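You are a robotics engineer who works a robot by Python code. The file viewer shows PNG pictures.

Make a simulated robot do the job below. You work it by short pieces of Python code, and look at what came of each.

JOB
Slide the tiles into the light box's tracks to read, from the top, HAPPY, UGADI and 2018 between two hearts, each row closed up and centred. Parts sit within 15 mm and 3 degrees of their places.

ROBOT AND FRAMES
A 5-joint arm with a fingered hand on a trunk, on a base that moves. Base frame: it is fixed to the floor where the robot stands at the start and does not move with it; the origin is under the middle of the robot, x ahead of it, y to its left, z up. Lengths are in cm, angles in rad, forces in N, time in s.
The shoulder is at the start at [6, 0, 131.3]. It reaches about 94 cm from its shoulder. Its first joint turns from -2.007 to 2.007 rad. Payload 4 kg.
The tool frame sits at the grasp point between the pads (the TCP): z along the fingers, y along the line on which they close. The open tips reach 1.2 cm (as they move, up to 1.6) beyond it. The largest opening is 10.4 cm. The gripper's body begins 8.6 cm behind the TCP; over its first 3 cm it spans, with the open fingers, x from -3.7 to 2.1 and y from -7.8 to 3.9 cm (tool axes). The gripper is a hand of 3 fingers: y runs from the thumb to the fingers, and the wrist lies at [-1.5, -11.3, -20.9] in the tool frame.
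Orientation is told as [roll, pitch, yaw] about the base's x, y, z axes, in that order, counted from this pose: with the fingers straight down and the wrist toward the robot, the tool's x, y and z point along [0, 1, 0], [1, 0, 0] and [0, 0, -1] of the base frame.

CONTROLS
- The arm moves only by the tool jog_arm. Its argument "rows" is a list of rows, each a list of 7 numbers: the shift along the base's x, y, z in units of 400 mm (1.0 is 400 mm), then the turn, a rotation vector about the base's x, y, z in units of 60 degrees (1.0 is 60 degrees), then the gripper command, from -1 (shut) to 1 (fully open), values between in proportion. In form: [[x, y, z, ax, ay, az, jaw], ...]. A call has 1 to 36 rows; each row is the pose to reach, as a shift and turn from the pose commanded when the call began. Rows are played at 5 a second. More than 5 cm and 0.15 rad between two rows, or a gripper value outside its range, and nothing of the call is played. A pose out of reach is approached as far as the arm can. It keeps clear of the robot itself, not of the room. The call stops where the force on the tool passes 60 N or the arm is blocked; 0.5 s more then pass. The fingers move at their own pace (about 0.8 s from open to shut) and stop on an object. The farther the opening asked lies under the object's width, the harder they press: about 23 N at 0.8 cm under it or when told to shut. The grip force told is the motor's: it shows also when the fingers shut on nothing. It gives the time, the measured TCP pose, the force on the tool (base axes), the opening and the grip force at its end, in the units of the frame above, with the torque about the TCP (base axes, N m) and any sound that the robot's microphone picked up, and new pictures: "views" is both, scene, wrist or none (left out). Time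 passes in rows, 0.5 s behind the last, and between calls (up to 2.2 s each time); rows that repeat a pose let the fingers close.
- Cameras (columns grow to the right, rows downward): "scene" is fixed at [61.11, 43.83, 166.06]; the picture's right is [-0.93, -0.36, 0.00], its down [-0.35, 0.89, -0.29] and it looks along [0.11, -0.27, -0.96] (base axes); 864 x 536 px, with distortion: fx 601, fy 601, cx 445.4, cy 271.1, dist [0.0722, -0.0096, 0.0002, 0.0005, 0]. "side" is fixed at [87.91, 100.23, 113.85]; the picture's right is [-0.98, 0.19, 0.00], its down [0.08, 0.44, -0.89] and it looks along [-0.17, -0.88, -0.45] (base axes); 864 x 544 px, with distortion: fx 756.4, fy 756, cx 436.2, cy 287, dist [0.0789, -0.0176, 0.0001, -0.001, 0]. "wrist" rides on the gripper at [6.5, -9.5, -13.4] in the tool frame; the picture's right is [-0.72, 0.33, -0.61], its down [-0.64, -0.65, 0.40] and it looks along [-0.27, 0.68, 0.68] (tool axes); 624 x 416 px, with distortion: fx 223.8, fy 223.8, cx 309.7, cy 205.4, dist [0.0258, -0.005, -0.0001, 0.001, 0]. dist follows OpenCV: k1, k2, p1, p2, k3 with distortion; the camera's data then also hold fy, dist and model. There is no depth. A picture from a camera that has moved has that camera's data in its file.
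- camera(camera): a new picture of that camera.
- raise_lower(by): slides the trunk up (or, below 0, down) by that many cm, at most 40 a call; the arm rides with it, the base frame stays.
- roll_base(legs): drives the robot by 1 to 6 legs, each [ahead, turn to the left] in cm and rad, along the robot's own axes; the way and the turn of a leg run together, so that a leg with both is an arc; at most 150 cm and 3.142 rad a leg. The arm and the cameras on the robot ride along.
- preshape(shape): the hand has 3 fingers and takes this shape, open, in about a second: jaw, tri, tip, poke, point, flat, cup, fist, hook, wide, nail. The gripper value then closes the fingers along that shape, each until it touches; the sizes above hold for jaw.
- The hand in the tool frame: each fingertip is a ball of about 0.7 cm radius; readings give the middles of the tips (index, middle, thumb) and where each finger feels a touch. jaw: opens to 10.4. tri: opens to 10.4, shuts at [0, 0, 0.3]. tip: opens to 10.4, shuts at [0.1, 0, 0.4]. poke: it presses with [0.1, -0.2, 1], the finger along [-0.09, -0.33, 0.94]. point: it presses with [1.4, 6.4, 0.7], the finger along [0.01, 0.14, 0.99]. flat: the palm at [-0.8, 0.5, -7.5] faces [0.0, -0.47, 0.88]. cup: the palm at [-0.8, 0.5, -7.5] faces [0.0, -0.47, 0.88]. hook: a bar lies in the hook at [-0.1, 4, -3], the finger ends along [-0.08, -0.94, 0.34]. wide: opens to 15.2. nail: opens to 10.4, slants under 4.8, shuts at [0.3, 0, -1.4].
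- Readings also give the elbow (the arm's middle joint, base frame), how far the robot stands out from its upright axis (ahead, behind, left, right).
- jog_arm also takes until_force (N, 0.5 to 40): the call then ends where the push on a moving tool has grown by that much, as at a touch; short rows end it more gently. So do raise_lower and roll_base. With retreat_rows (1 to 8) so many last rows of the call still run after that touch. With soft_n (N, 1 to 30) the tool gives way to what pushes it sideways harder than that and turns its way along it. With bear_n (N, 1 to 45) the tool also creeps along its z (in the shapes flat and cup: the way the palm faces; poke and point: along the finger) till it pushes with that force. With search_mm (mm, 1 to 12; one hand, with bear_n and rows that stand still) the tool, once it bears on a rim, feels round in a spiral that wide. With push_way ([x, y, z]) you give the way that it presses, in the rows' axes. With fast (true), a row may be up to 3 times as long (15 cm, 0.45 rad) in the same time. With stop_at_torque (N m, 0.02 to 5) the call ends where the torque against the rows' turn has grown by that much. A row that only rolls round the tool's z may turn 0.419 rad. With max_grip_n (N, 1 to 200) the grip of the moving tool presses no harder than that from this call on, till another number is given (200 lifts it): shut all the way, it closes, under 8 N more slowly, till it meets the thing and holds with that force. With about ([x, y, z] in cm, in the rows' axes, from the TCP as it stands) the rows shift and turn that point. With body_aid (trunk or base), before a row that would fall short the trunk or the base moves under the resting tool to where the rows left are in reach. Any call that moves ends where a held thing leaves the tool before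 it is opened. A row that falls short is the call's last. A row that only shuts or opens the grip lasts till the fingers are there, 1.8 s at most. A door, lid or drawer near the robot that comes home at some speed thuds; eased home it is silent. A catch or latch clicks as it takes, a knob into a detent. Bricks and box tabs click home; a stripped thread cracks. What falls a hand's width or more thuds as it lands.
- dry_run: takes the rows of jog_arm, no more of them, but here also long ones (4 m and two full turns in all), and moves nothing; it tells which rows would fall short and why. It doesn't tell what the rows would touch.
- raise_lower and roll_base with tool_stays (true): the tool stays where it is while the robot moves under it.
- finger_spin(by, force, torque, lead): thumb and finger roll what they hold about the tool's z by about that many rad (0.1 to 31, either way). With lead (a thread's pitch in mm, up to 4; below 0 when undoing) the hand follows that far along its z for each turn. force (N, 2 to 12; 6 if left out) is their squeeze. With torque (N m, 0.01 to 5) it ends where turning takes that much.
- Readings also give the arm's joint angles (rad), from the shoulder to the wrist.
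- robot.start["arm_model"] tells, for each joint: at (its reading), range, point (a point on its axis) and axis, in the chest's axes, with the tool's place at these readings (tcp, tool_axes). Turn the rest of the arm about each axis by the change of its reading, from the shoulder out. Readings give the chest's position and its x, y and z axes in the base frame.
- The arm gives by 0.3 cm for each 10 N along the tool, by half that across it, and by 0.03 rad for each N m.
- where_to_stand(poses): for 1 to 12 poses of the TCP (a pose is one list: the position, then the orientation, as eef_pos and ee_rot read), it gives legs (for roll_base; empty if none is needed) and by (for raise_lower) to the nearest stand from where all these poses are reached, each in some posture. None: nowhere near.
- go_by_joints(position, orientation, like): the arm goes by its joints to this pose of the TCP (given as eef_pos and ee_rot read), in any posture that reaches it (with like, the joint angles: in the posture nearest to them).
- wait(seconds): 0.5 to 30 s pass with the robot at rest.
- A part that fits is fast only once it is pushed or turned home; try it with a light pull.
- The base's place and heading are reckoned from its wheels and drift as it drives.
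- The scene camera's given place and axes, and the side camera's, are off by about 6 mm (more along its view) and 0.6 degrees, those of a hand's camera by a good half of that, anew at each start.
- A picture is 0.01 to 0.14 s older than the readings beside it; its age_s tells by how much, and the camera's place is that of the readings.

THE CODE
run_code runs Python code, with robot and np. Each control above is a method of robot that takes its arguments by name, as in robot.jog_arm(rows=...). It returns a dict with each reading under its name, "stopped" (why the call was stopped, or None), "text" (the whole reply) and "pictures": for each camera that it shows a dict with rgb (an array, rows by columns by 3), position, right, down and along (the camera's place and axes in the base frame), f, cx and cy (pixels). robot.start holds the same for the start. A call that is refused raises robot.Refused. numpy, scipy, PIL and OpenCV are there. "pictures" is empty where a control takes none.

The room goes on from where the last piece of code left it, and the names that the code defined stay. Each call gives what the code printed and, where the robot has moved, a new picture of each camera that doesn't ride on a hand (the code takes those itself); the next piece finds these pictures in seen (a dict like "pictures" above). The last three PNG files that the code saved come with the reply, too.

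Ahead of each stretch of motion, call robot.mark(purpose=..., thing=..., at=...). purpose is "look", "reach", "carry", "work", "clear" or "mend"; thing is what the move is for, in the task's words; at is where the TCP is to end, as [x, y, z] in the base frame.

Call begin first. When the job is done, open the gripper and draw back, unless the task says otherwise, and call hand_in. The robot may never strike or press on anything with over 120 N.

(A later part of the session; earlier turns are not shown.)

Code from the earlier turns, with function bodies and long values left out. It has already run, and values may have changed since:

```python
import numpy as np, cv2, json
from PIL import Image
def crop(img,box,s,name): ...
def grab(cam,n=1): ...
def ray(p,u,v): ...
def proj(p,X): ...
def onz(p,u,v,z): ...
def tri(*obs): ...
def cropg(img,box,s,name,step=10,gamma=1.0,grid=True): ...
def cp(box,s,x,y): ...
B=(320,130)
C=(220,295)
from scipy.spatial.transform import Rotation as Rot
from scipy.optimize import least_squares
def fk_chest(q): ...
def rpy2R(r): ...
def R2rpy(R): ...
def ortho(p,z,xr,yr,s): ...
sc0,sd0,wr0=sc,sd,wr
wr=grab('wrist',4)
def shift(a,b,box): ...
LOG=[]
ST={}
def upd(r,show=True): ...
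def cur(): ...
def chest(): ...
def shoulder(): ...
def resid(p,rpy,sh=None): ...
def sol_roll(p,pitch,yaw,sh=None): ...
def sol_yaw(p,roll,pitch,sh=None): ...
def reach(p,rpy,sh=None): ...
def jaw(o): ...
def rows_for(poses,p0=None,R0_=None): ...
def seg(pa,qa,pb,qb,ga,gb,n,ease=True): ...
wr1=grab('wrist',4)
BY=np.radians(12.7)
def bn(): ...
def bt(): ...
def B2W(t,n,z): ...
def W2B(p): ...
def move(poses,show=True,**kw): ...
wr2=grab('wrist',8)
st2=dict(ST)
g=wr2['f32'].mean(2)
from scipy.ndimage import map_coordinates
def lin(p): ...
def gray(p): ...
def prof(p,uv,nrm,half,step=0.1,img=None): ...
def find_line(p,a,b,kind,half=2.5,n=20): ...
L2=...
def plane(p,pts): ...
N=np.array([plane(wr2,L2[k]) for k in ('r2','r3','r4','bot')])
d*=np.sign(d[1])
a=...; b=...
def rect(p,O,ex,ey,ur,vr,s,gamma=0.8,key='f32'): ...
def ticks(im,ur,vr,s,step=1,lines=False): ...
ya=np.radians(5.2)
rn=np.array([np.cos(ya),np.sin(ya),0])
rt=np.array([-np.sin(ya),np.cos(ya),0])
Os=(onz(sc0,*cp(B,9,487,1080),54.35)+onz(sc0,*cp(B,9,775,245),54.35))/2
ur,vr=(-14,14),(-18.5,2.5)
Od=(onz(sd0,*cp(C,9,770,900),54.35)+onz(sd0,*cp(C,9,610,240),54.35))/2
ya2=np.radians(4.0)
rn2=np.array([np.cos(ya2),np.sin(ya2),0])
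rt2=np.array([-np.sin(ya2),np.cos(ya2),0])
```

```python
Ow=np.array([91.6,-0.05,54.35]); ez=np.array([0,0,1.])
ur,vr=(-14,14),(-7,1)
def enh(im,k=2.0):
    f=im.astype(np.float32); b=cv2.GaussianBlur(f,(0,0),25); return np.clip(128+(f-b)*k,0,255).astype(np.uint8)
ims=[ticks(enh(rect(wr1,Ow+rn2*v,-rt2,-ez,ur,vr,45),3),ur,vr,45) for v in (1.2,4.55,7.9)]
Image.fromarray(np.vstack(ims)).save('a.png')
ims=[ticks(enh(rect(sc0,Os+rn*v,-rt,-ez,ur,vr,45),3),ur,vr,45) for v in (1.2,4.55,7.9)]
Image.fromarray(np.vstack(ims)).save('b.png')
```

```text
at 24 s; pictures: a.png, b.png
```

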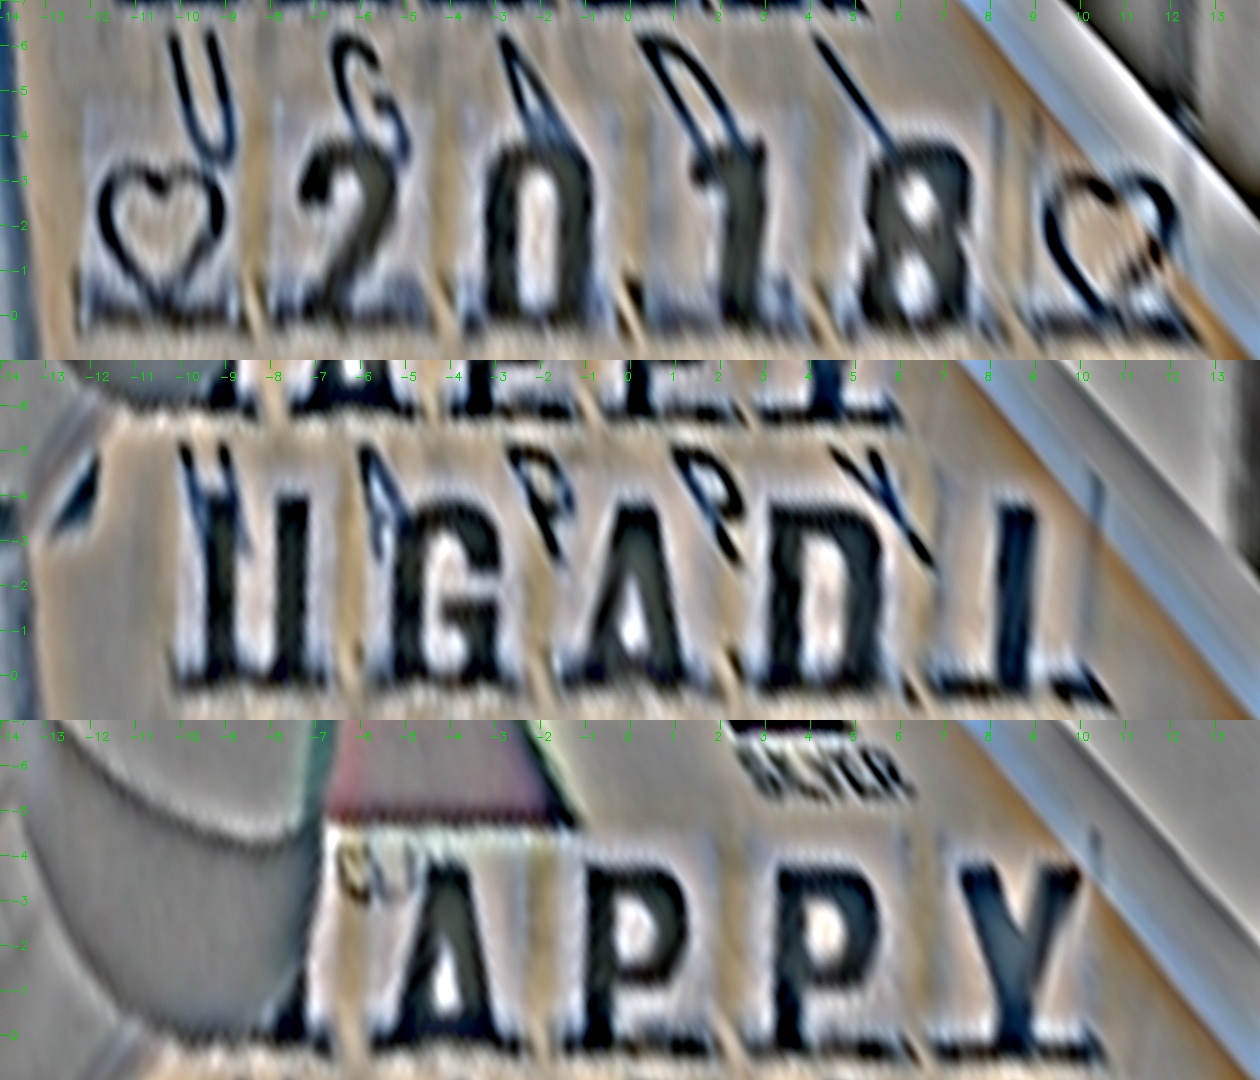

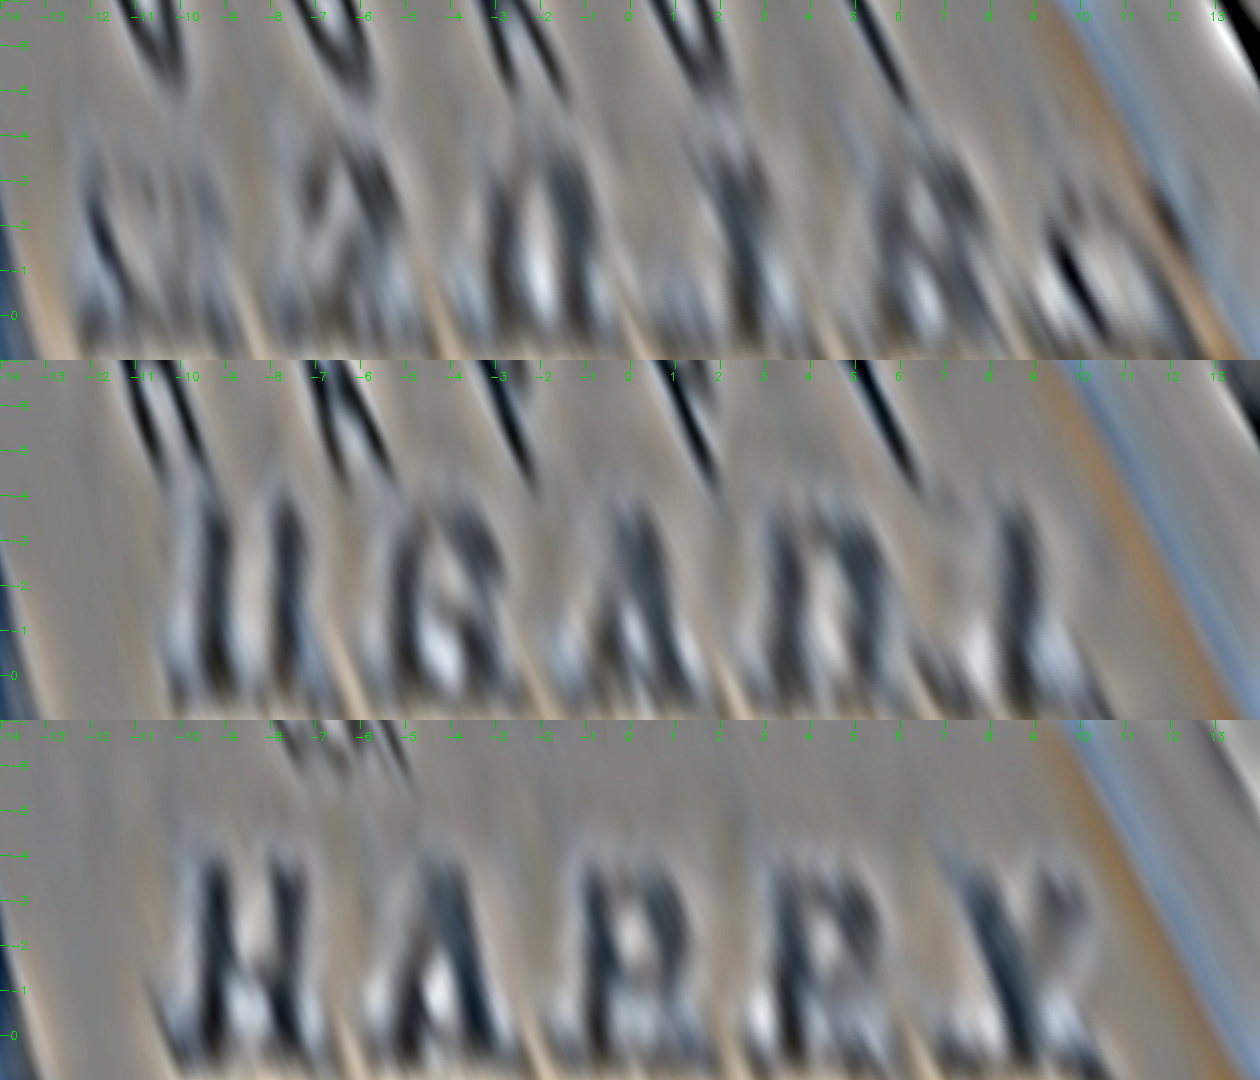

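```python
from scipy.interpolate import PchipInterpolator
def path(wps,vmax=3.5,wmax=0.11,start=None):
    """wps: list of (p, roll, pitch, jaw, nrows or None). yaw solved from the arm's constraint."""
    p0=cur()[0]; q0=ST['ee_rot']
    K=[np.r_[p0,q0[0],q0[1],GJ[0]]]; T=[0]
    for p,ro,pi_,g,n in wps:
        k=np.r_[p,ro,pi_,g]
        if n is None:
            qa=sol_yaw(K[-1][:3],K[-1][3],K[-1][4]); qb=sol_yaw(k[:3],k[3],k[4])
            ang=Rot.from_matrix(rpy2R(qb)@rpy2R(qa).T).magnitude()
            n=max(1,int(np.ceil(max(np.linalg.norm(k[:3]-K[-1][:3])/vmax,ang/wmax))))
        K.append(k); T.append(T[-1]+n)
    K=np.array(K)
    f=PchipInterpolator(np.r_[-1,T,T[-1]+1] if T[-1]>1 else T,np.vstack([K[0],K,K[-1]]) if T[-1]>1 else K)
    out=[]
    for i in range(1,T[-1]+1):
        k=f(i); out.append((k[:3],sol_yaw(k[:3],k[3],k[4]),float(np.clip(k[5],-1,1))))
    return out
GJ=[jaw(1.3)]
def go(wps,show=True,vmax=3.0,wmax=0.085,**kw):
    P=path(wps,vmax,wmax); r=move(P,show,**kw); GJ[0]=P[-1][2]; return r
RK=dict(O=np.array([91.6,-0.05,54.2]),yaw=np.radians(4.0))
def R2W(u,v,h):
    y=RK['yaw']; return RK['O']+u*np.array([np.sin(y),-np.cos(y),0])+v*np.array([np.cos(y),np.sin(y),0])+h*ez
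def W2R(p):
    y=RK['yaw']; d=np.array(p)-RK['O']; return np.stack([d@np.array([np.sin(y),-np.cos(y),0]),d@np.array([np.cos(y),np.sin(y),0]),d[...,2]],-1)
THG=np.radians(23)
ph=R2W(-7.2,7.9,7.2)
robot.mark(purpose='reach',thing='tile H',at=R2W(-7.2,7.9,3.7).tolist())
go([(np.array([99.8,18,62.3]),THG,0,jaw(1.3),4),(ph,THG,0,jaw(1.3),4)])
wr3=grab('wrist',6); sc3=grab('scene',4); sd3=grab('side',6); st3=dict(ST)
cropg(wr3['rgb'],(0,0,624,416),2,'a.png',step=40,gamma=0.7)
cropg(wr3['rgb'],(220,200,460,416),5,'b.png',step=20,gamma=0.7)
cropg(sd3['rgb'],(190,280,330,420),7,'c.png',step=10,gamma=0.7)
```

```text
t 26.2 p [99.07, 7.85, 61.28] rpy [0.403, -0.009, -0.053] F [0.1, -0.4, -0.3] open 1.29 grip 0.1 chestz 82.43 ["joints allow a turn about the tool's z of: [0.0, 0.0]"]
   err [ 0.09  0.17 -0.12] [ 0.09 -0.52  0.13] tips [[0.02, 1.39, 0.42], [-0.87, -0.43, -4.7], [0.03, -1.52, 0.22]] box [-25.35  -5.54  61.28]
at 26 s; pictures: scene, side, a.png, b.png, c.png
```

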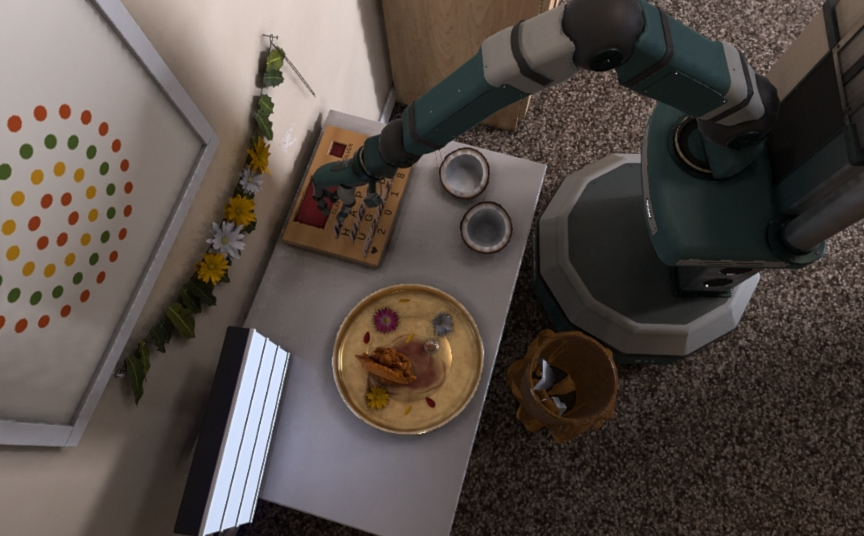

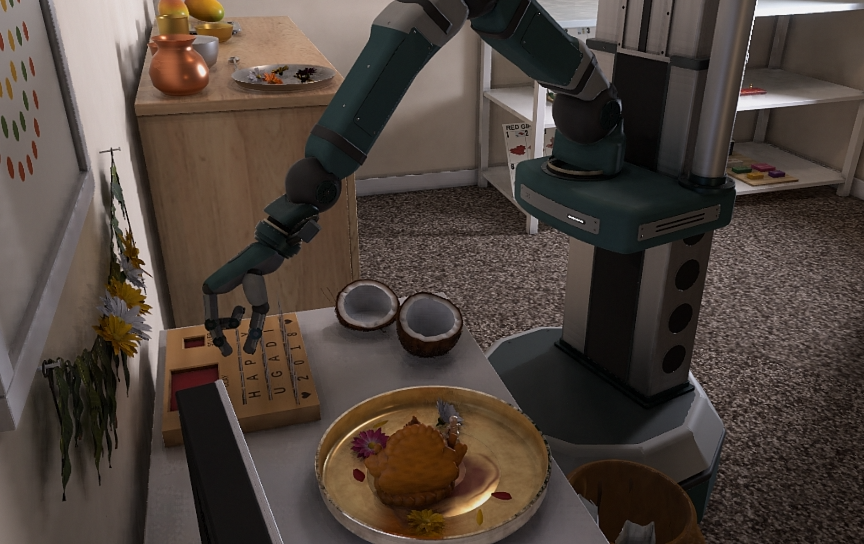

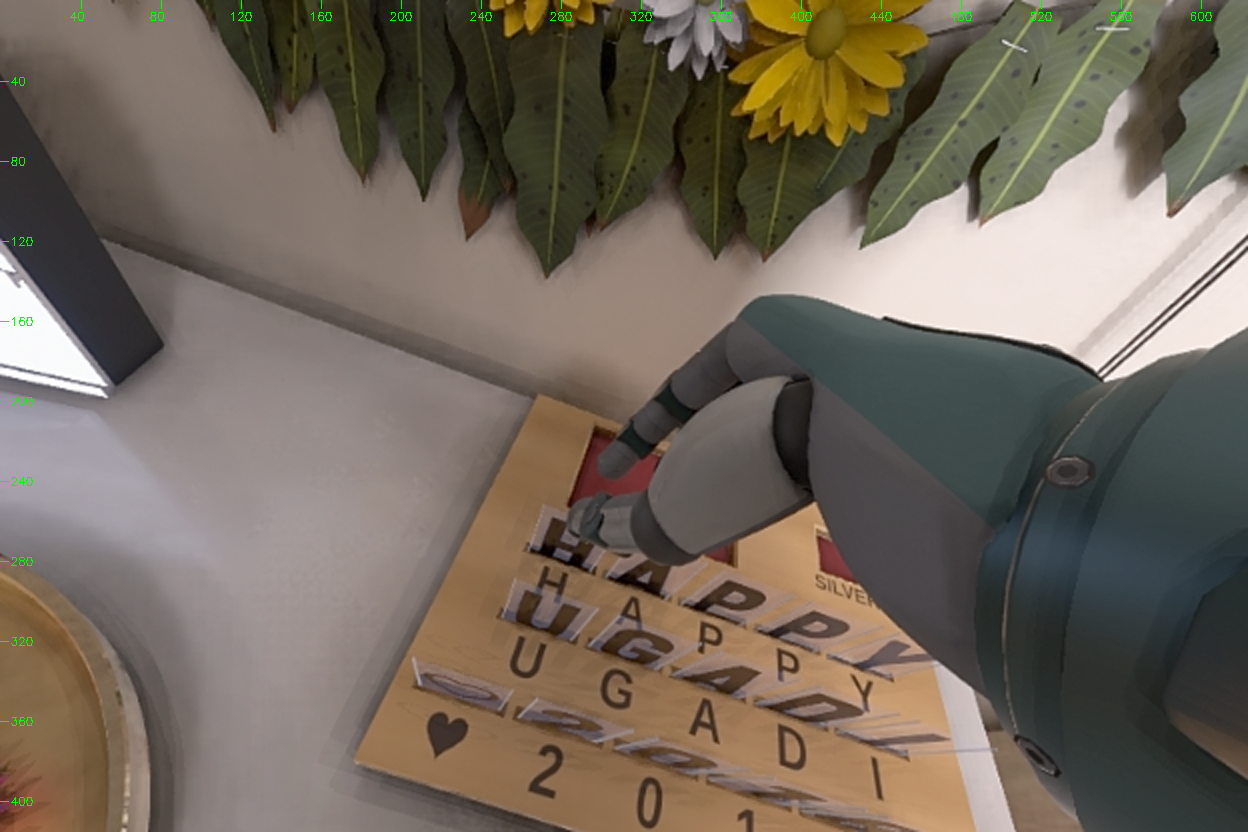

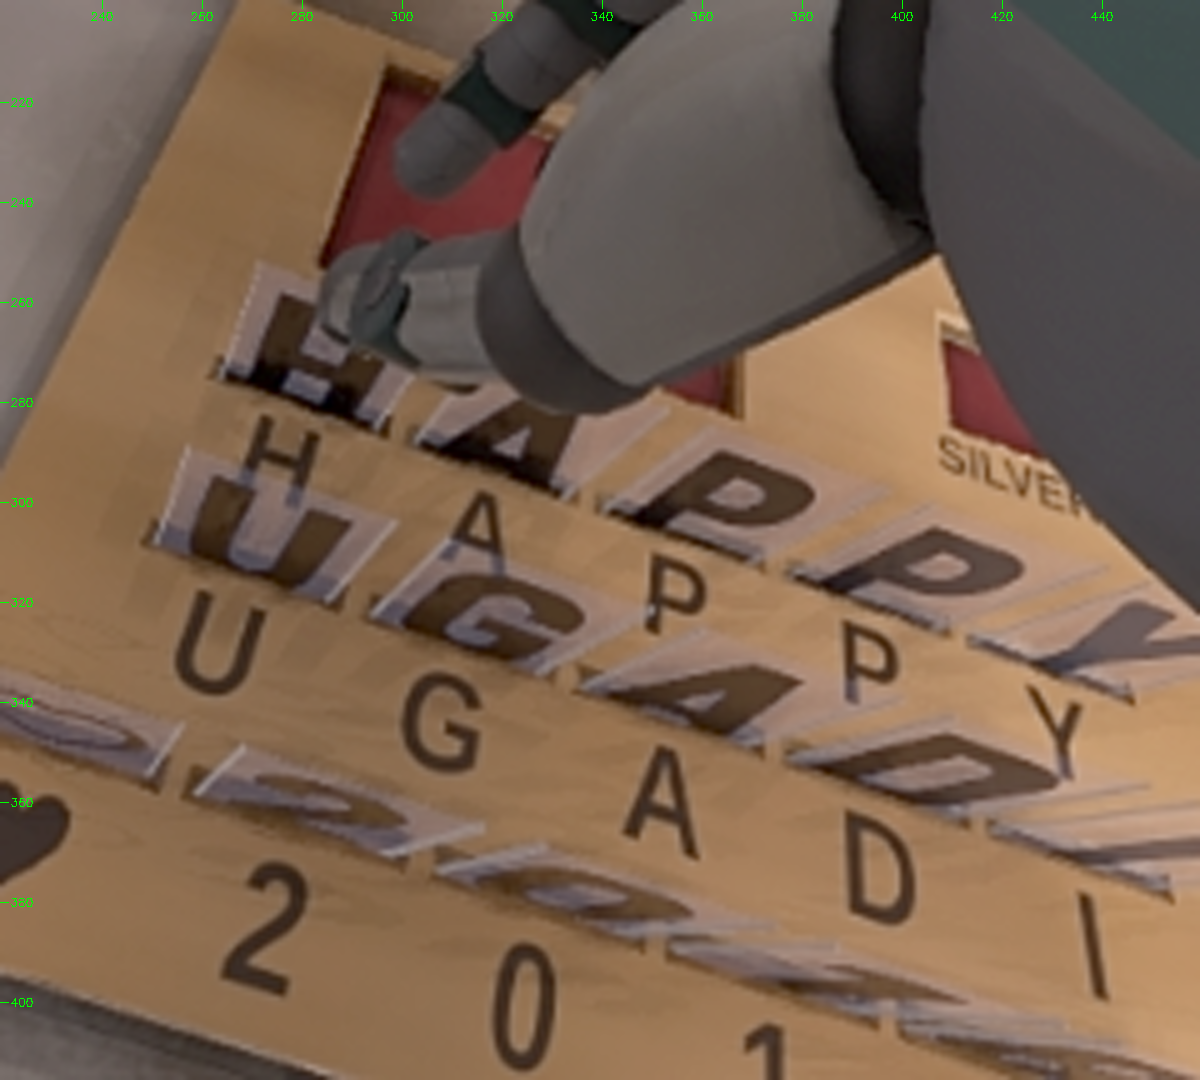

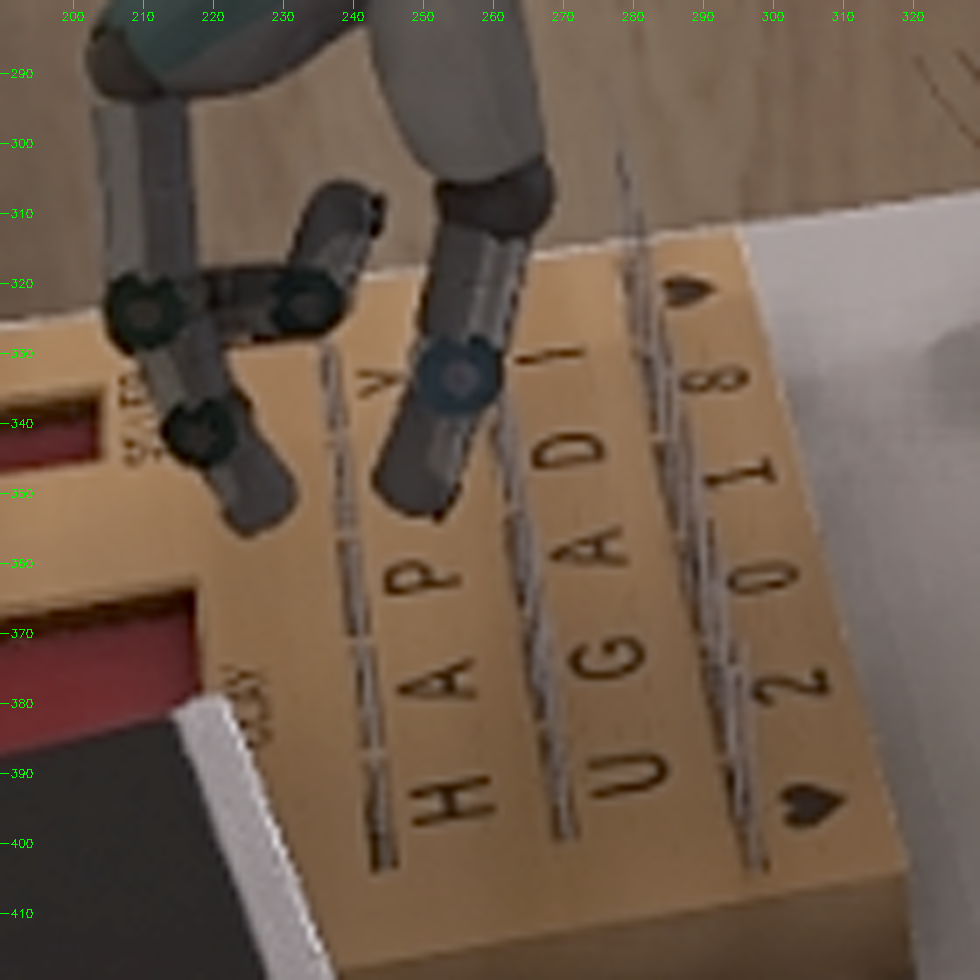

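```python
def fkw(s):
    c=np.array(s['chest position']); Rc=np.array(s['chest axes']).T
    p,R,_=fk_chest(s['joint angles']); return c+Rc@p, Rc@R
for s in LOG:
    p,R=fkw(s); print(np.array(s['eef_pos'])-p, np.degrees(Rot.from_matrix(rpy2R(s['ee_rot'])@R.T).as_rotvec()), s['chest position'], round(resid(np.array(s['eef_pos']),s['ee_rot']),4))
def camtool(p,s):
    R=rpy2R(s['ee_rot']); return R.T@(np.array(p['position'])-s['eef_pos']), R.T@np.array([p['right'],p['down'],p['along']]).T
np.set_printoptions(precision=3)
print(camtool(wr2,st2),camtool(wr3,st3))
np.set_printoptions(precision=2)
ur,vr=(-14,14),(-18.5,2.5)
Image.fromarray(ticks(rect(wr3,[91.6,-0.05,54.2],-rt2,-rn2,ur,vr,45),ur,vr,45)).save('a.png')
p,R=cur(); print(proj(wr3,[p+R@np.array(f) for f in ST['fingertips']]))
a=cropg(wr3['rgb'],(275,205,345,285),10,None,step=10,gamma=0.6)
b=cropg(wr3['rgb'],(0,125,90,205),10,None,step=10,gamma=0.9)
Image.fromarray(np.hstack([a,b])).save('b.png')
```

```text
[ 0.13 -0.09 -0.08] [ 0.06 -0.06 -0.04] [33.39, -24.88, 131.34] 0.0086
[ 0.12 -0.09 -0.07] [ 0.   -0.07  0.05] [33.38, -24.89, 131.34] 0.0085
[-0.02  0.08 -0.01] [-0.13  0.03  0.08] [33.38, -24.88, 131.34] -0.0
[-0.02  0.09  0.04] [-0.13  0.04  0.08] [33.34, -24.89, 119.41] -0.0003
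[0.07 0.04 0.17] [-0.06 -0.06  0.08] [33.28, -24.83, 82.42] -0.0001
[ 0.05 -0.05  0.1 ] [ 0.02  0.12 -0.05] [33.27, -24.82, 82.43] 0.0012
[ 0.09  0.   -0.02] [-0.09 -0.05 -0.05] [33.28, -24.82, 82.43] -0.0022
(array([  6.513,  -9.555, -13.263]), array([[-0.718, -0.644, -0.265],
       [ 0.328, -0.649,  0.687],
       [-0.614,  0.406,  0.677]])) (array([  6.491,  -9.508, -13.415]), array([[-0.72 , -0.64 , -0.268],
       [ 0.326, -0.654,  0.683],
       [-0.612,  0.404,  0.68 ]]))
[[306.66 236.83]
 [356.32 241.96]
 [294.91 265.66]]
at 26 s; pictures: a.png, b.png
```

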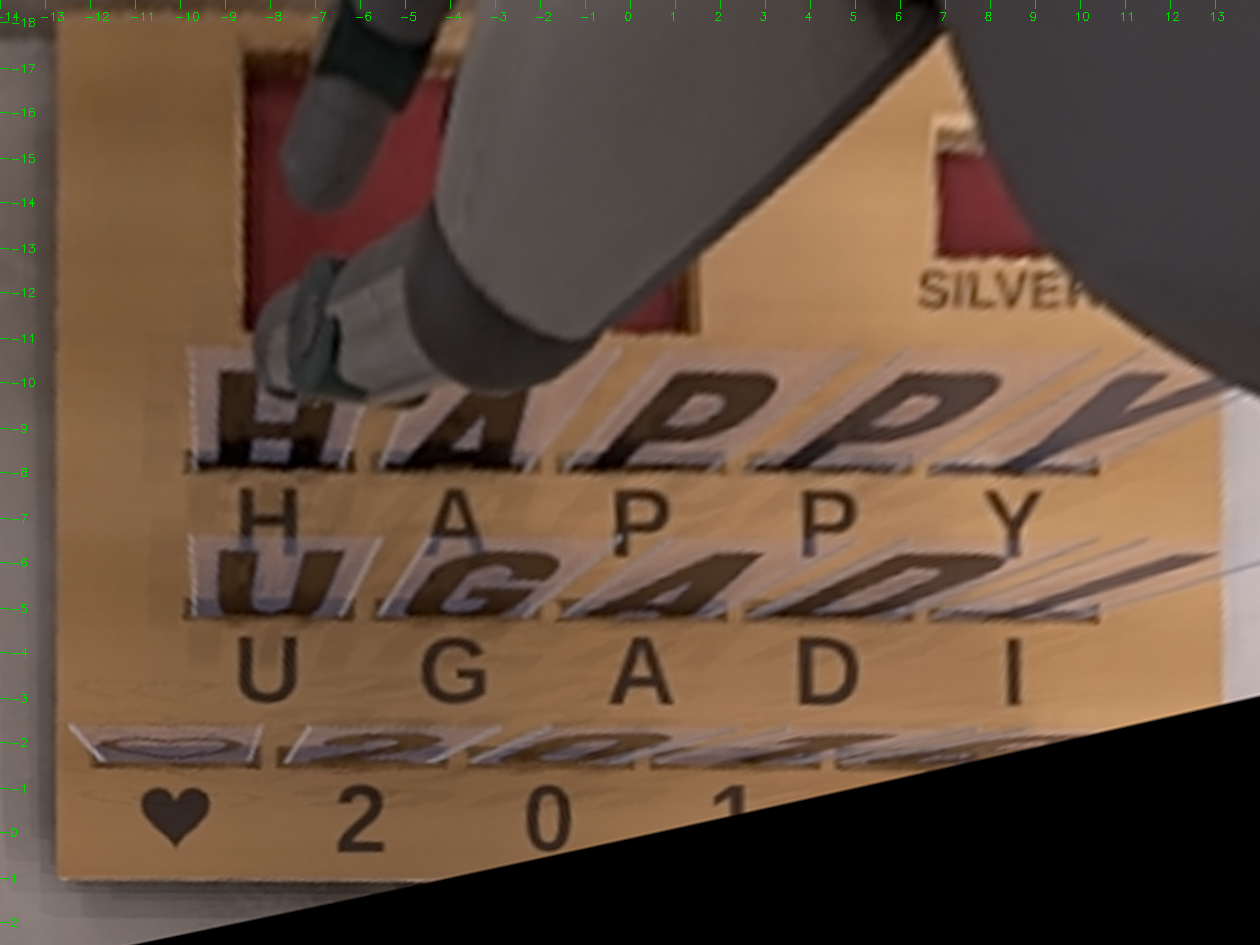

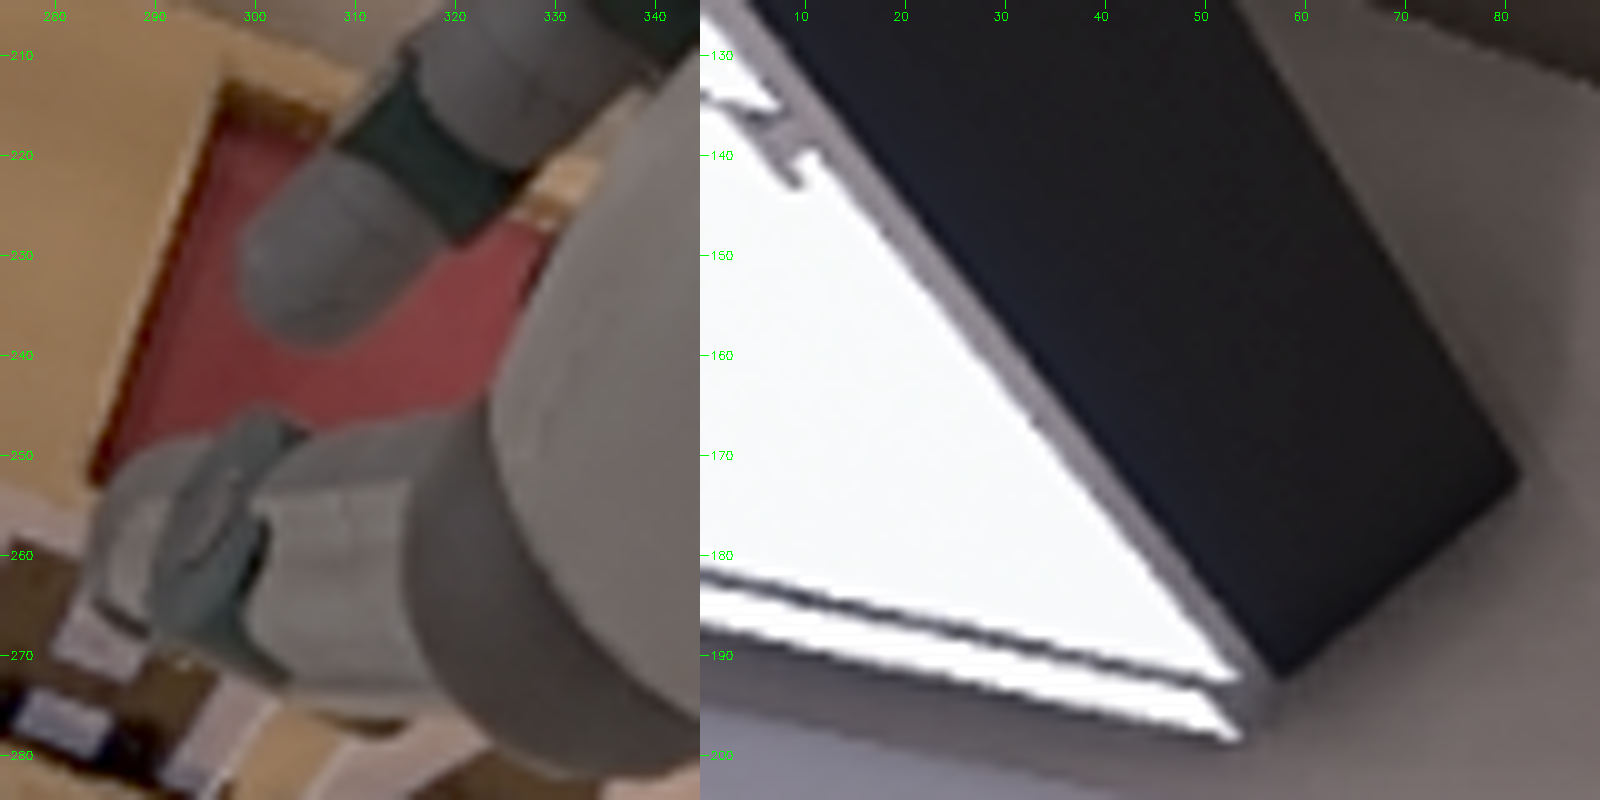

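```python
def pose_est(s,p=None):
    # mean of the pose reading and of the joint-angle kinematics
    pf,Rf=fkw(s); pe=np.array(s['eef_pos']); Re=rpy2R(s['ee_rot'])
    pf=pf+np.array([0.06,0,0.03])
    return 0.6*pe+0.4*pf, Rot.from_rotvec(0.5*Rot.from_matrix(Rf@Re.T).as_rotvec()).as_matrix()@Re
st1=LOG[4]; stw=LOG[0]
VIEWS=[(wr,stw),(wr1,st1),(wr2,st2),(wr3,st3)]
cs=[camtool(*v) for v in VIEWS]
Cp0=np.mean([c[0] for c in cs],0); CR0=Rot.from_matrix([c[1] for c in cs]).mean().as_matrix()
def mkcam(p,pose,ext):
    P,R=pose; c=dict(p); Rc=R@CR0@Rot.from_rotvec(ext[3:]).as_matrix()
    c['position']=P+R@(Cp0+ext[:3]); c['right'],c['down'],c['along']=Rc.T; return c
# label correspondences by patch matching in rectified views
s_=45; Oref=np.array([91.6,-0.05,54.2])
rects=[cv2.cvtColor(rect(v[0],Oref,-rt2,-rn2,ur,vr,s_),cv2.COLOR_RGB2GRAY).astype(np.float32) for v in VIEWS]
def rect2px(p,x,y): return proj(p,Oref+(ur[0]+x/s_)*(-rt2)+(vr[0]+y/s_)*(-rn2))[0]
lab={'hL':(175,815),'2':(361,819),'0':(549,819),'I':(1014,672),'U':(267,672),'SIL':(975,288),'SFL':(940,255),'CFR':(697,333),'FL':(60,872),'Y':(1014,520)}
obs=[]
for k,(x,y) in lab.items():
    hw,hh=(45,38) if k not in('SIL','SFL','CFR','FL') else (40,22)
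    T=cv2.GaussianBlur(rects[3],(0,0),3)[y-hh:y+hh,x-hw:x+hw]; obs.append((k,3,rect2px(wr3,x,y)))
    for i in (0,1):
        if i==0 and k not in('hL','2','0'): continue
        m=45; x0=max(0,x-hw-m); y0=y-hh-m
        M=cv2.matchTemplate(rects[i][y0:y+hh+m,x0:x+hw+m],T,cv2.TM_CCOEFF_NORMED); _,mx,_,loc=cv2.minMaxLoc(M)
        X,Y=x0+loc[0]+hw,y0+loc[1]+hh; print(k,i,round(mx,2),X-x,Y-y)
        if mx>0.6: obs.append((k,i,rect2px(VIEWS[i][0],X,Y)))
a=cropg(wr2['rgb'],(400,270,500,416),6,None,step=10,gamma=0.5)
b=cropg(wr3['rgb'],(245,180,345,326),6,None,step=10,gamma=0.7)
Image.fromarray(np.hstack([a,b])).save('a.png')
a=cropg(wr['rgb'],(180,0,260,100),9,None,step=10,gamma=0.7)
b=cropg(wr1['rgb'],(0,0,100,100),9,None,step=10,gamma=0.7)
Image.fromarray(np.hstack([a,b])).save('b.png')
a=cropg(wr['rgb'],(245,290,315,345),10,None,step=10,gamma=0.5)
b=cropg(wr1['rgb'],(275,220,345,275),10,None,step=10,gamma=0.6)
c=cropg(wr['rgb'],(300,165,370,220),10,None,step=10,gamma=0.5)
d=cropg(wr2['rgb'],(275,220,345,275),10,None,step=10,gamma=0.5)
Image.fromarray(np.vstack([np.hstack([a,b]),np.hstack([c,d])])).save('c.png')
```

```text
hL 0 0.96 3 22
hL 1 0.99 -14 15
2 0 0.85 8 22
2 1 0.98 -11 15
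0 0 0.57 10 22
0 1 0.72 -9 15
I 1 0.61 -3 0
U 1 0.87 -13 12
SIL 1 0.85 -3 10
SFL 1 0.98 -3 10
CFR 1 0.98 -10 9
FL 1 0.73 -20 42
Y 1 0.78 -2 12
at 26 s; pictures: a.png, b.png, c.png
```

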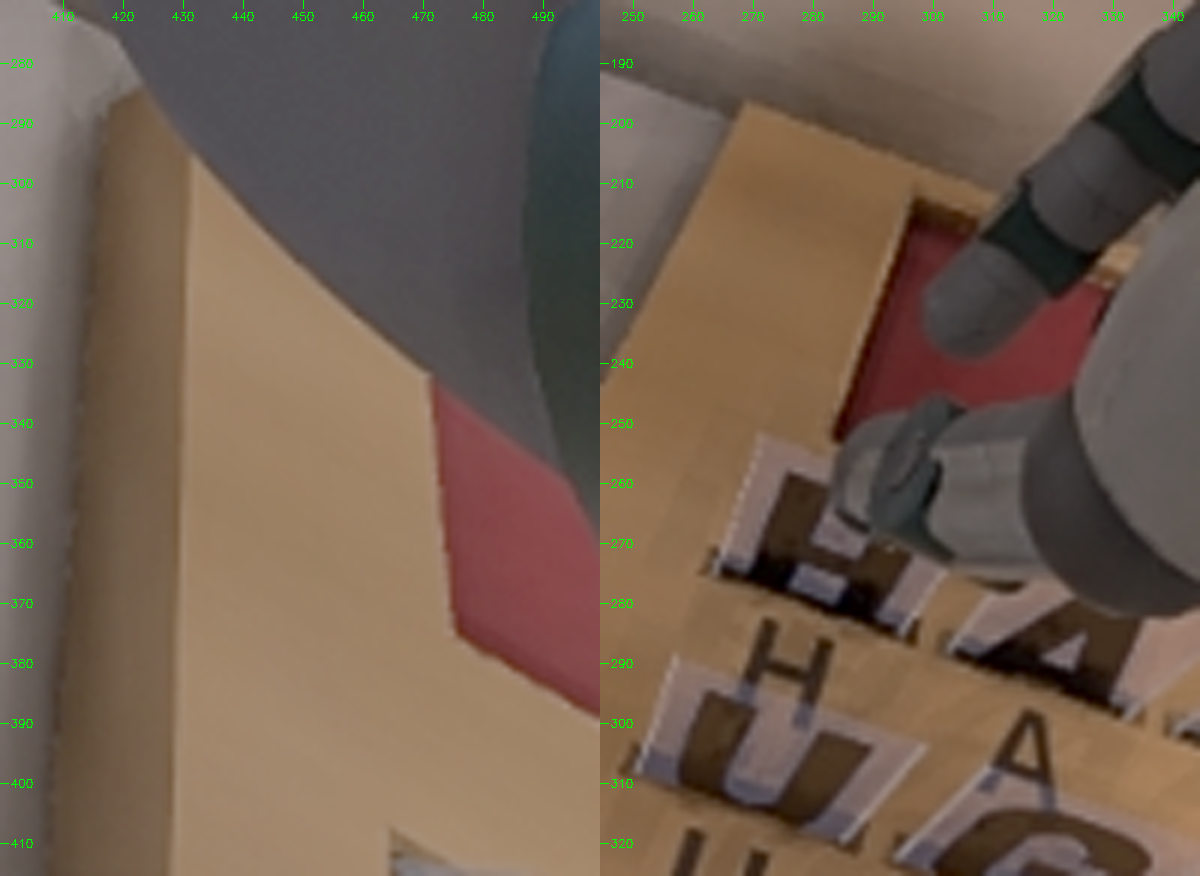

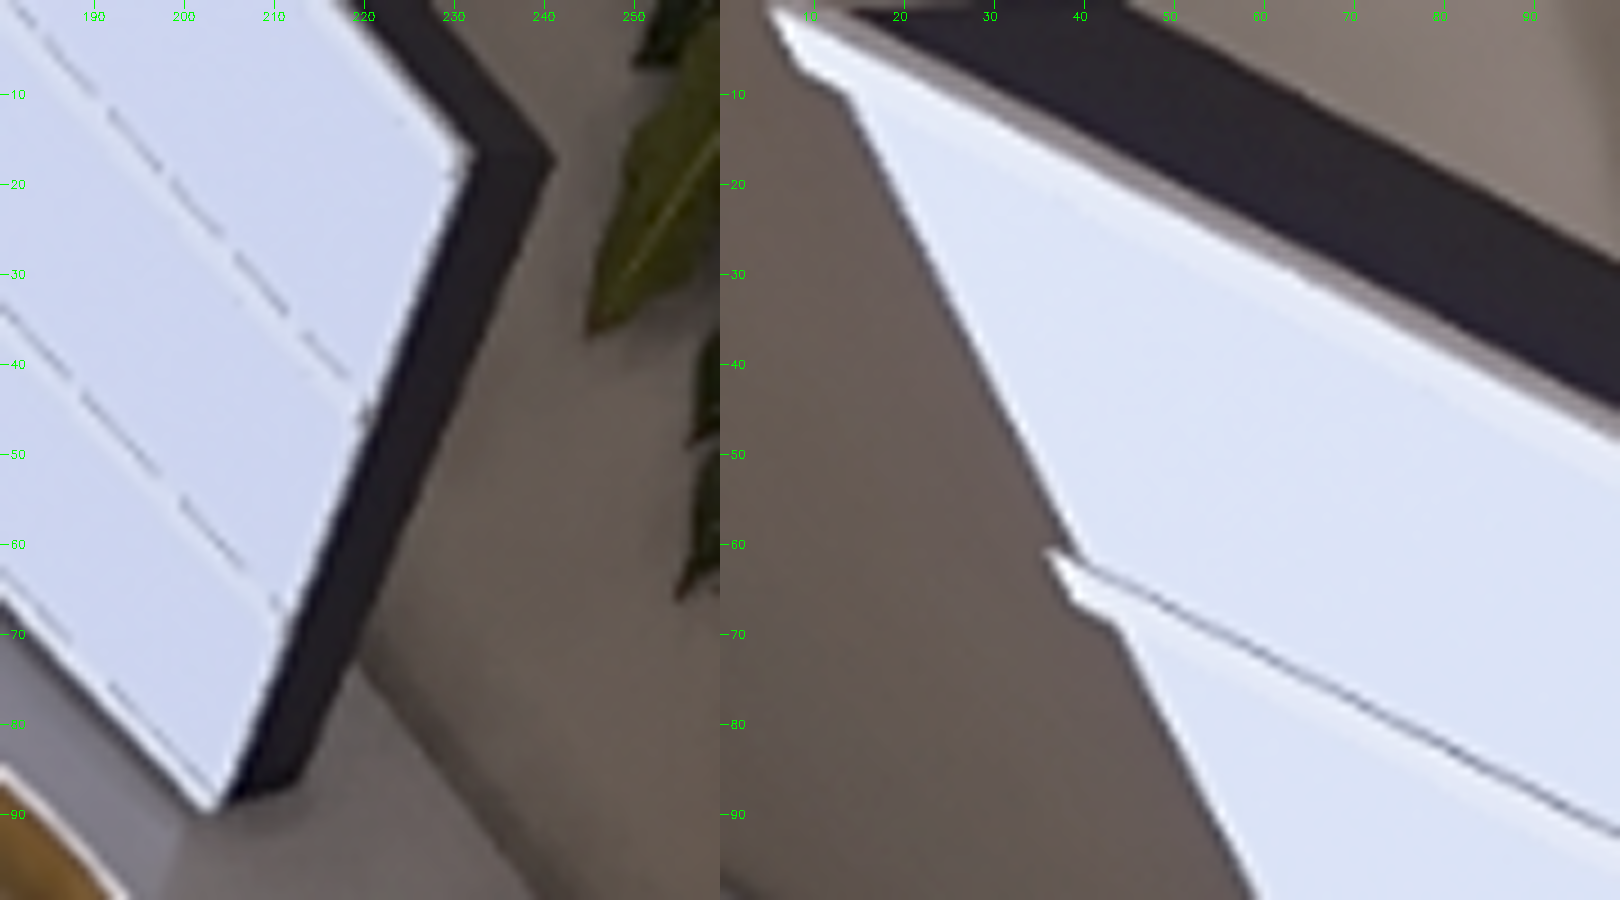

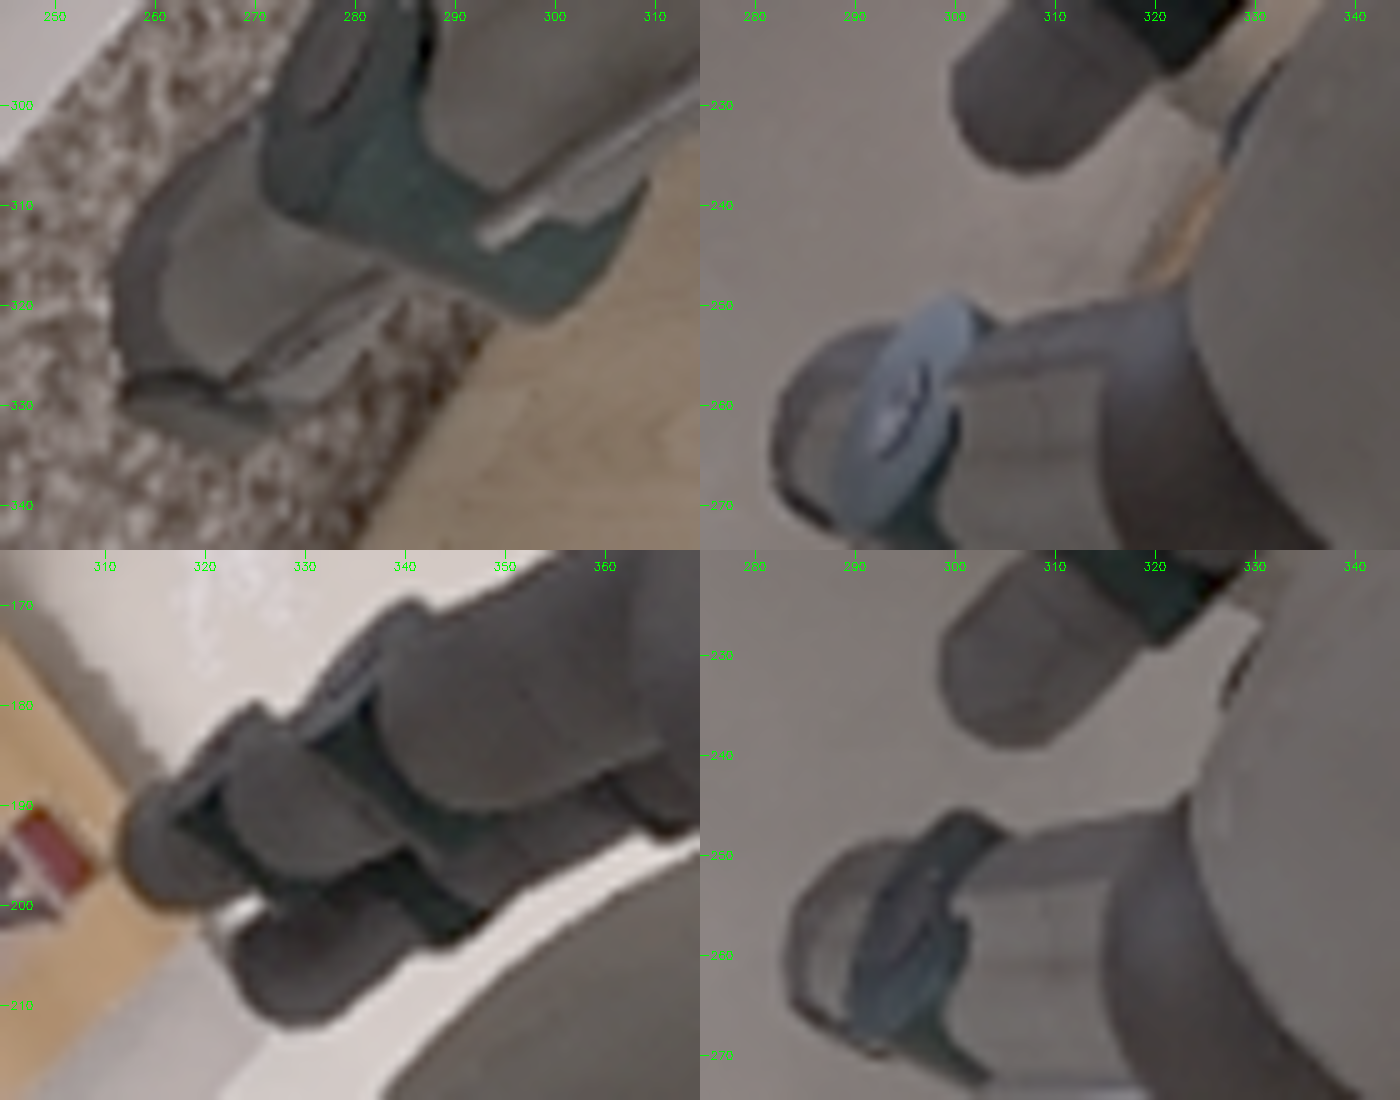

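```python
obs=[o for o in obs if not(o[0]=='FL' or (o[0]=='I' and o[1]==1))]
obs+=[('CFL',2,np.array([475.3,375.3])),('CFL',3,np.array([283.3,252.6]))]
names=sorted(set(o[0] for o in obs if sum(q[0]==o[0] for q in obs)>1)); obs=[o for o in obs if o[0] in names]
tipobs=[([0.58,5.86,0.25],(318.3,193.8)),([-1.11,5.92,0.42],(329.6,205.2)),([0,-5.92,0.19],(267,321)),([0.06,1.62,0.4],(307.5,229)),([0,-1.73,0.28],(292,263)),([0.05,1.39,0.41],(306.3,231.3)),([0.02,-1.5,0.25],(293.5,259))]
LN={2:{'d2':L2['r2'],'d1':L2['r3'],'d0':L2['r4'],'bot':L2['bot'],'face':L2['face'],'back':L2['back'],'side':find_line(wr2,(225.5,245),(238.5,225.5),'up',2,6)},
 1:{'d2':find_line(wr1,(45,65),(220,153.5),'dark'),'d1':find_line(wr1,(68,110),(218,184),'dark'),'d0':find_line(wr1,(86,144),(217,208),'dark',2),'bot':find_line(wr1,(84,146),(217,211),'down',1.8),
    'top':find_line(wr1,(12,4),(222,112),'up',1.8),'topback':find_line(wr1,(52,3.5),(238,102),'down',2.5),'face':find_line(wr1,(227.5,125),(222,204),'up',2),'back':find_line(wr1,(242,110),(231.8,194),'down',2.5),'left':np.vstack([find_line(wr1,(17,15),(36,54),'down',2.5,8),find_line(wr1,(47,74),(61,103),'down',2.5,6)])},
 3:{'d0':find_line(wr3,(3,182.5),(46,191.5),'dark',2.5,8),'bot':find_line(wr3,(3,187.5),(48,197.5),'down',2,8),'face':find_line(wr3,(14,142.5),(50,187),'up',2,10),'back':find_line(wr3,(4,48),(79,168),'down',3,12),'side':find_line(wr3,(61,190),(79,174.5),'up',2,6)},
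 0:{'face':find_line(wr,(229,23),(205.5,85),'up',2,10),'back':find_line(wr,(240,21),(214,83),'down',2.5,10),'bot':find_line(wr,(130,16),(200,88),'down',2.5,10),'top':find_line(wr,(216,2),(228,14.5),'up',2,3)}}
def boxlines(b):
    g,l=0.16,0.14
    x,y,z0,yaw,W,D,Hb,zl,pit,zb=b
    n=np.array([np.cos(yaw),np.sin(yaw),0]);t=np.array([-np.sin(yaw),np.cos(yaw),0]);O=np.array([x,y,z0])
    L={'d%d'%k:(O-(g+l/2)*n+(zl+k*pit)*ez,t) for k in range(3)}
    L.update(bot=(O-(g+l)*n+zb*ez,t),top=(O-(g+l)*n+Hb*ez,t),topback=(O+D*n+Hb*ez,t),face=(O,ez),back=(O+D*n,ez),left=(O+W*t,ez),side=(O,n))
    return L
def rays(p,pts):
    K=np.array([[p['f'],0,p['cx']],[0,p.get('fy',p['f']),p['cy']],[0,0,1]])
    xy=cv2.undistortPoints(np.array(pts,float).reshape(-1,1,2),K,np.array(p['dist'],float))[:,0]
    return np.c_[xy,np.ones(len(xy))]
LNr={i:{k:rays(wr,v) for k,v in d.items()} for i,d in LN.items()}
def lineres(c,P,d,xy):
    Rc=np.array([c['right'],c['down'],c['along']]); nn=Rc@np.cross(P-c['position'],d); return xy@nn/np.hypot(nn[0],nn[1])*c['f']
poses0=[pose_est(v[1]) for v in VIEWS]
def BAres(x,verbose=False):
    ext=x[:6]; dp=x[6:30].reshape(4,6); b=x[30:40]; zr=x[40]; XY=x[41:].reshape(-1,2); out=[ext[:3]/0.35,ext[3:]/0.006,(dp[:,:3]/0.045).ravel(),(dp[:,3:]/0.001).ravel(),[(b[4]-29.8)/0.3]]
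    cams=[mkcam(wr,(P+d[:3],Rot.from_rotvec(d[3:]).as_matrix()@R),ext) for (P,R),d in zip(poses0,dp)]
    for k,i,uv in obs:
        e=proj(cams[i],[*XY[names.index(k)],zr])[0]-uv; out.append(e/0.3)
        if verbose: print(k,i,e)
    c=mkcam(wr,(np.zeros(3),np.eye(3)),ext)
    for X,uv in tipobs:
        e=proj(c,X)[0]-uv; out.append(e/0.8)
        if verbose: print('tip',e)
    L=boxlines(b)
    for i,d in LNr.items():
        for k,xy in d.items():
            e=lineres(cams[i],*L[k],xy); out.append(e/(0.2 if k[0]=='d' else 0.35)/np.sqrt(len(e)/3))
            if verbose: print(i,k,np.round([e[:3].mean(),e.mean(),e[-3:].mean()],2))
    return np.concatenate(out)
x0=np.r_[np.zeros(30),99,33.8,51.7,BY,29.8,4,21.6,0.7,7,0,54.2,np.concatenate([onz(wr3,*[o[2] for o in obs if o[0]==k and o[1]==3][0],54.2)[:2] for k in names])]
sol=least_squares(BAres,x0,loss='soft_l1'); x=sol.x; BAres(x,True)
cov=np.linalg.inv(sol.jac.T@sol.jac); sdv=np.sqrt(np.diag(cov))
print('ext',x[:3],np.degrees(x[3:6]),sdv[:3],np.degrees(sdv[3:6])); print('box',x[30:40],np.degrees(x[33]),sdv[30:40]); print('zr',x[40],sdv[40]); print(dict(zip(names,x[41:].reshape(-1,2)))); print(x[6:30].reshape(4,6)*[1,1,1,57,57,57])
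```

```text
hL 3 [-0.03 -0.03]
hL 0 [0.02 0.08]
hL 1 [0.   0.05]
2 3 [ 0.04 -0.02]
2 0 [-0.05  0.03]
2 1 [-0.08  0.03]
0 3 [ 0.01 -0.03]
0 1 [-0.05  0.07]
U 3 [ 0.   -0.09]
U 1 [-0.06  0.2 ]
SIL 3 [0.   0.07]
SIL 1 [ 0.02 -0.11]
SFL 3 [0.03 0.09]
SFL 1 [-0.01 -0.17]
CFR 3 [-0.15 -0.07]
CFR 1 [0.21 0.17]
Y 3 [0.03 0.01]
Y 1 [-0.04 -0.04]
CFL 2 [ 0.1  -0.06]
CFL 3 [-0.1   0.05]
tip [ 0.51 -0.18]
tip [0.38 0.14]
tip [-0.28 -0.59]
tip [-0.79  0.52]
tip [ 0.74 -0.36]
tip [-0.51  0.34]
tip [0.47 0.81]
2 d2 [-0.11 -0.04  0.01]
2 d1 [0.15 0.14 0.16]
2 d0 [-0.01  0.    0.02]
2 bot [-0.27 -0.2  -0.14]
2 face [-0.11 -0.22 -0.12]
2 back [0.46 0.22 0.08]
2 side [0.06 0.06 0.06]
1 d2 [-0.05 -0.03  0.05]
1 d1 [0.16 0.12 0.06]
1 d0 [-0.04 -0.18 -0.38]
1 bot [0.04 0.02 0.03]
1 top [-0.1   0.01  0.11]
1 topback [-0.13 -0.06  0.  ]
1 face [0.09 0.11 0.13]
1 back [-0.23 -0.21 -0.23]
1 left [ 0.05 -0.   -0.  ]
3 d0 [-0.1  -0.07 -0.06]
3 bot [0.14 0.18 0.18]
3 face [-0.09  0.05  0.13]
3 back [-0.06 -0.03 -0.01]
3 side [ 0.   -0.02 -0.04]
0 face [0.28 0.21 0.12]
0 back [-0.11 -0.14 -0.18]
0 bot [-0.03 -0.01 -0.03]
0 top [0.12 0.12 0.12]
ext [-0.35 -0.35  0.08] [ 0.1   0.01 -0.36] [0.06 0.07 0.11] [0.09 0.07 0.1 ]
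box [99.34 34.21 50.68  0.22 29.82  3.83 21.91  0.56  7.17 -0.28] 12.690149545547309 [0.1  0.07 0.16 0.   0.11 0.03 0.08 0.05 0.03 0.05]
zr 53.09819370709862 0.14026089112250167
{'0': array([91.68,  1.2 ]), '2': array([91.35,  5.54]), 'CFL': array([102.44,   9.09]), 'CFR': array([103.18,  -1.36]), 'SFL': array([105.42,  -6.89]), 'SIL': array([104.72,  -7.75]), 'U': array([94.58,  7.97]), 'Y': array([99.42, -9.06]), 'hL': array([91.12,  9.84])}
[[-0.03  0.   -0.02 -0.02  0.04  0.04]
 [ 0.02 -0.03  0.02  0.01 -0.03 -0.07]
 [-0.03 -0.01  0.   -0.01 -0.01  0.04]
 [ 0.04  0.03 -0.    0.02  0.   -0.02]]
at 26 s; pictures: none, as the robot has not moved
```

```python
EXT=x[:6].copy(); BX=x[30:40].copy(); xBA=x.copy()
cams=[mkcam(v[0],(P+d[:3],Rot.from_rotvec(d[3:]).as_matrix()@R),EXT) for v,(P,R),d in zip(VIEWS,poses0,x[6:30].reshape(4,6))]
BY=BX[3]; BO=np.array([BX[0],BX[1],0]); ZT=BX[2]
def endview(c,z0,z1,s=250):
    ur,vr=(-0.8,0.8),(-z1,-z0)
    return ticks(rect(c,B2W(0,0,ZT),bn(),-ez,ur,vr,s,1.0),ur,vr,s,0.2)
Image.fromarray(np.hstack([endview(cams[2],13,16),endview(cams[2],6,9),endview(cams[3],6,9),endview(cams[3],-1,2)])).save('a.png')
Image.fromarray(np.hstack([endview(cams[1],19.5,22.5),endview(cams[1],13,16),endview(cams[2],-1,2)])).save('b.png')
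for i in (1,2,3): print(W2B(cams[i]['position'])-[0,0,ZT])
```

```text
[-13.78 -24.97  39.97]
[-5.98 -9.94 22.01]
[-22.48 -15.48  25.16]
at 26 s; pictures: a.png, b.png
```

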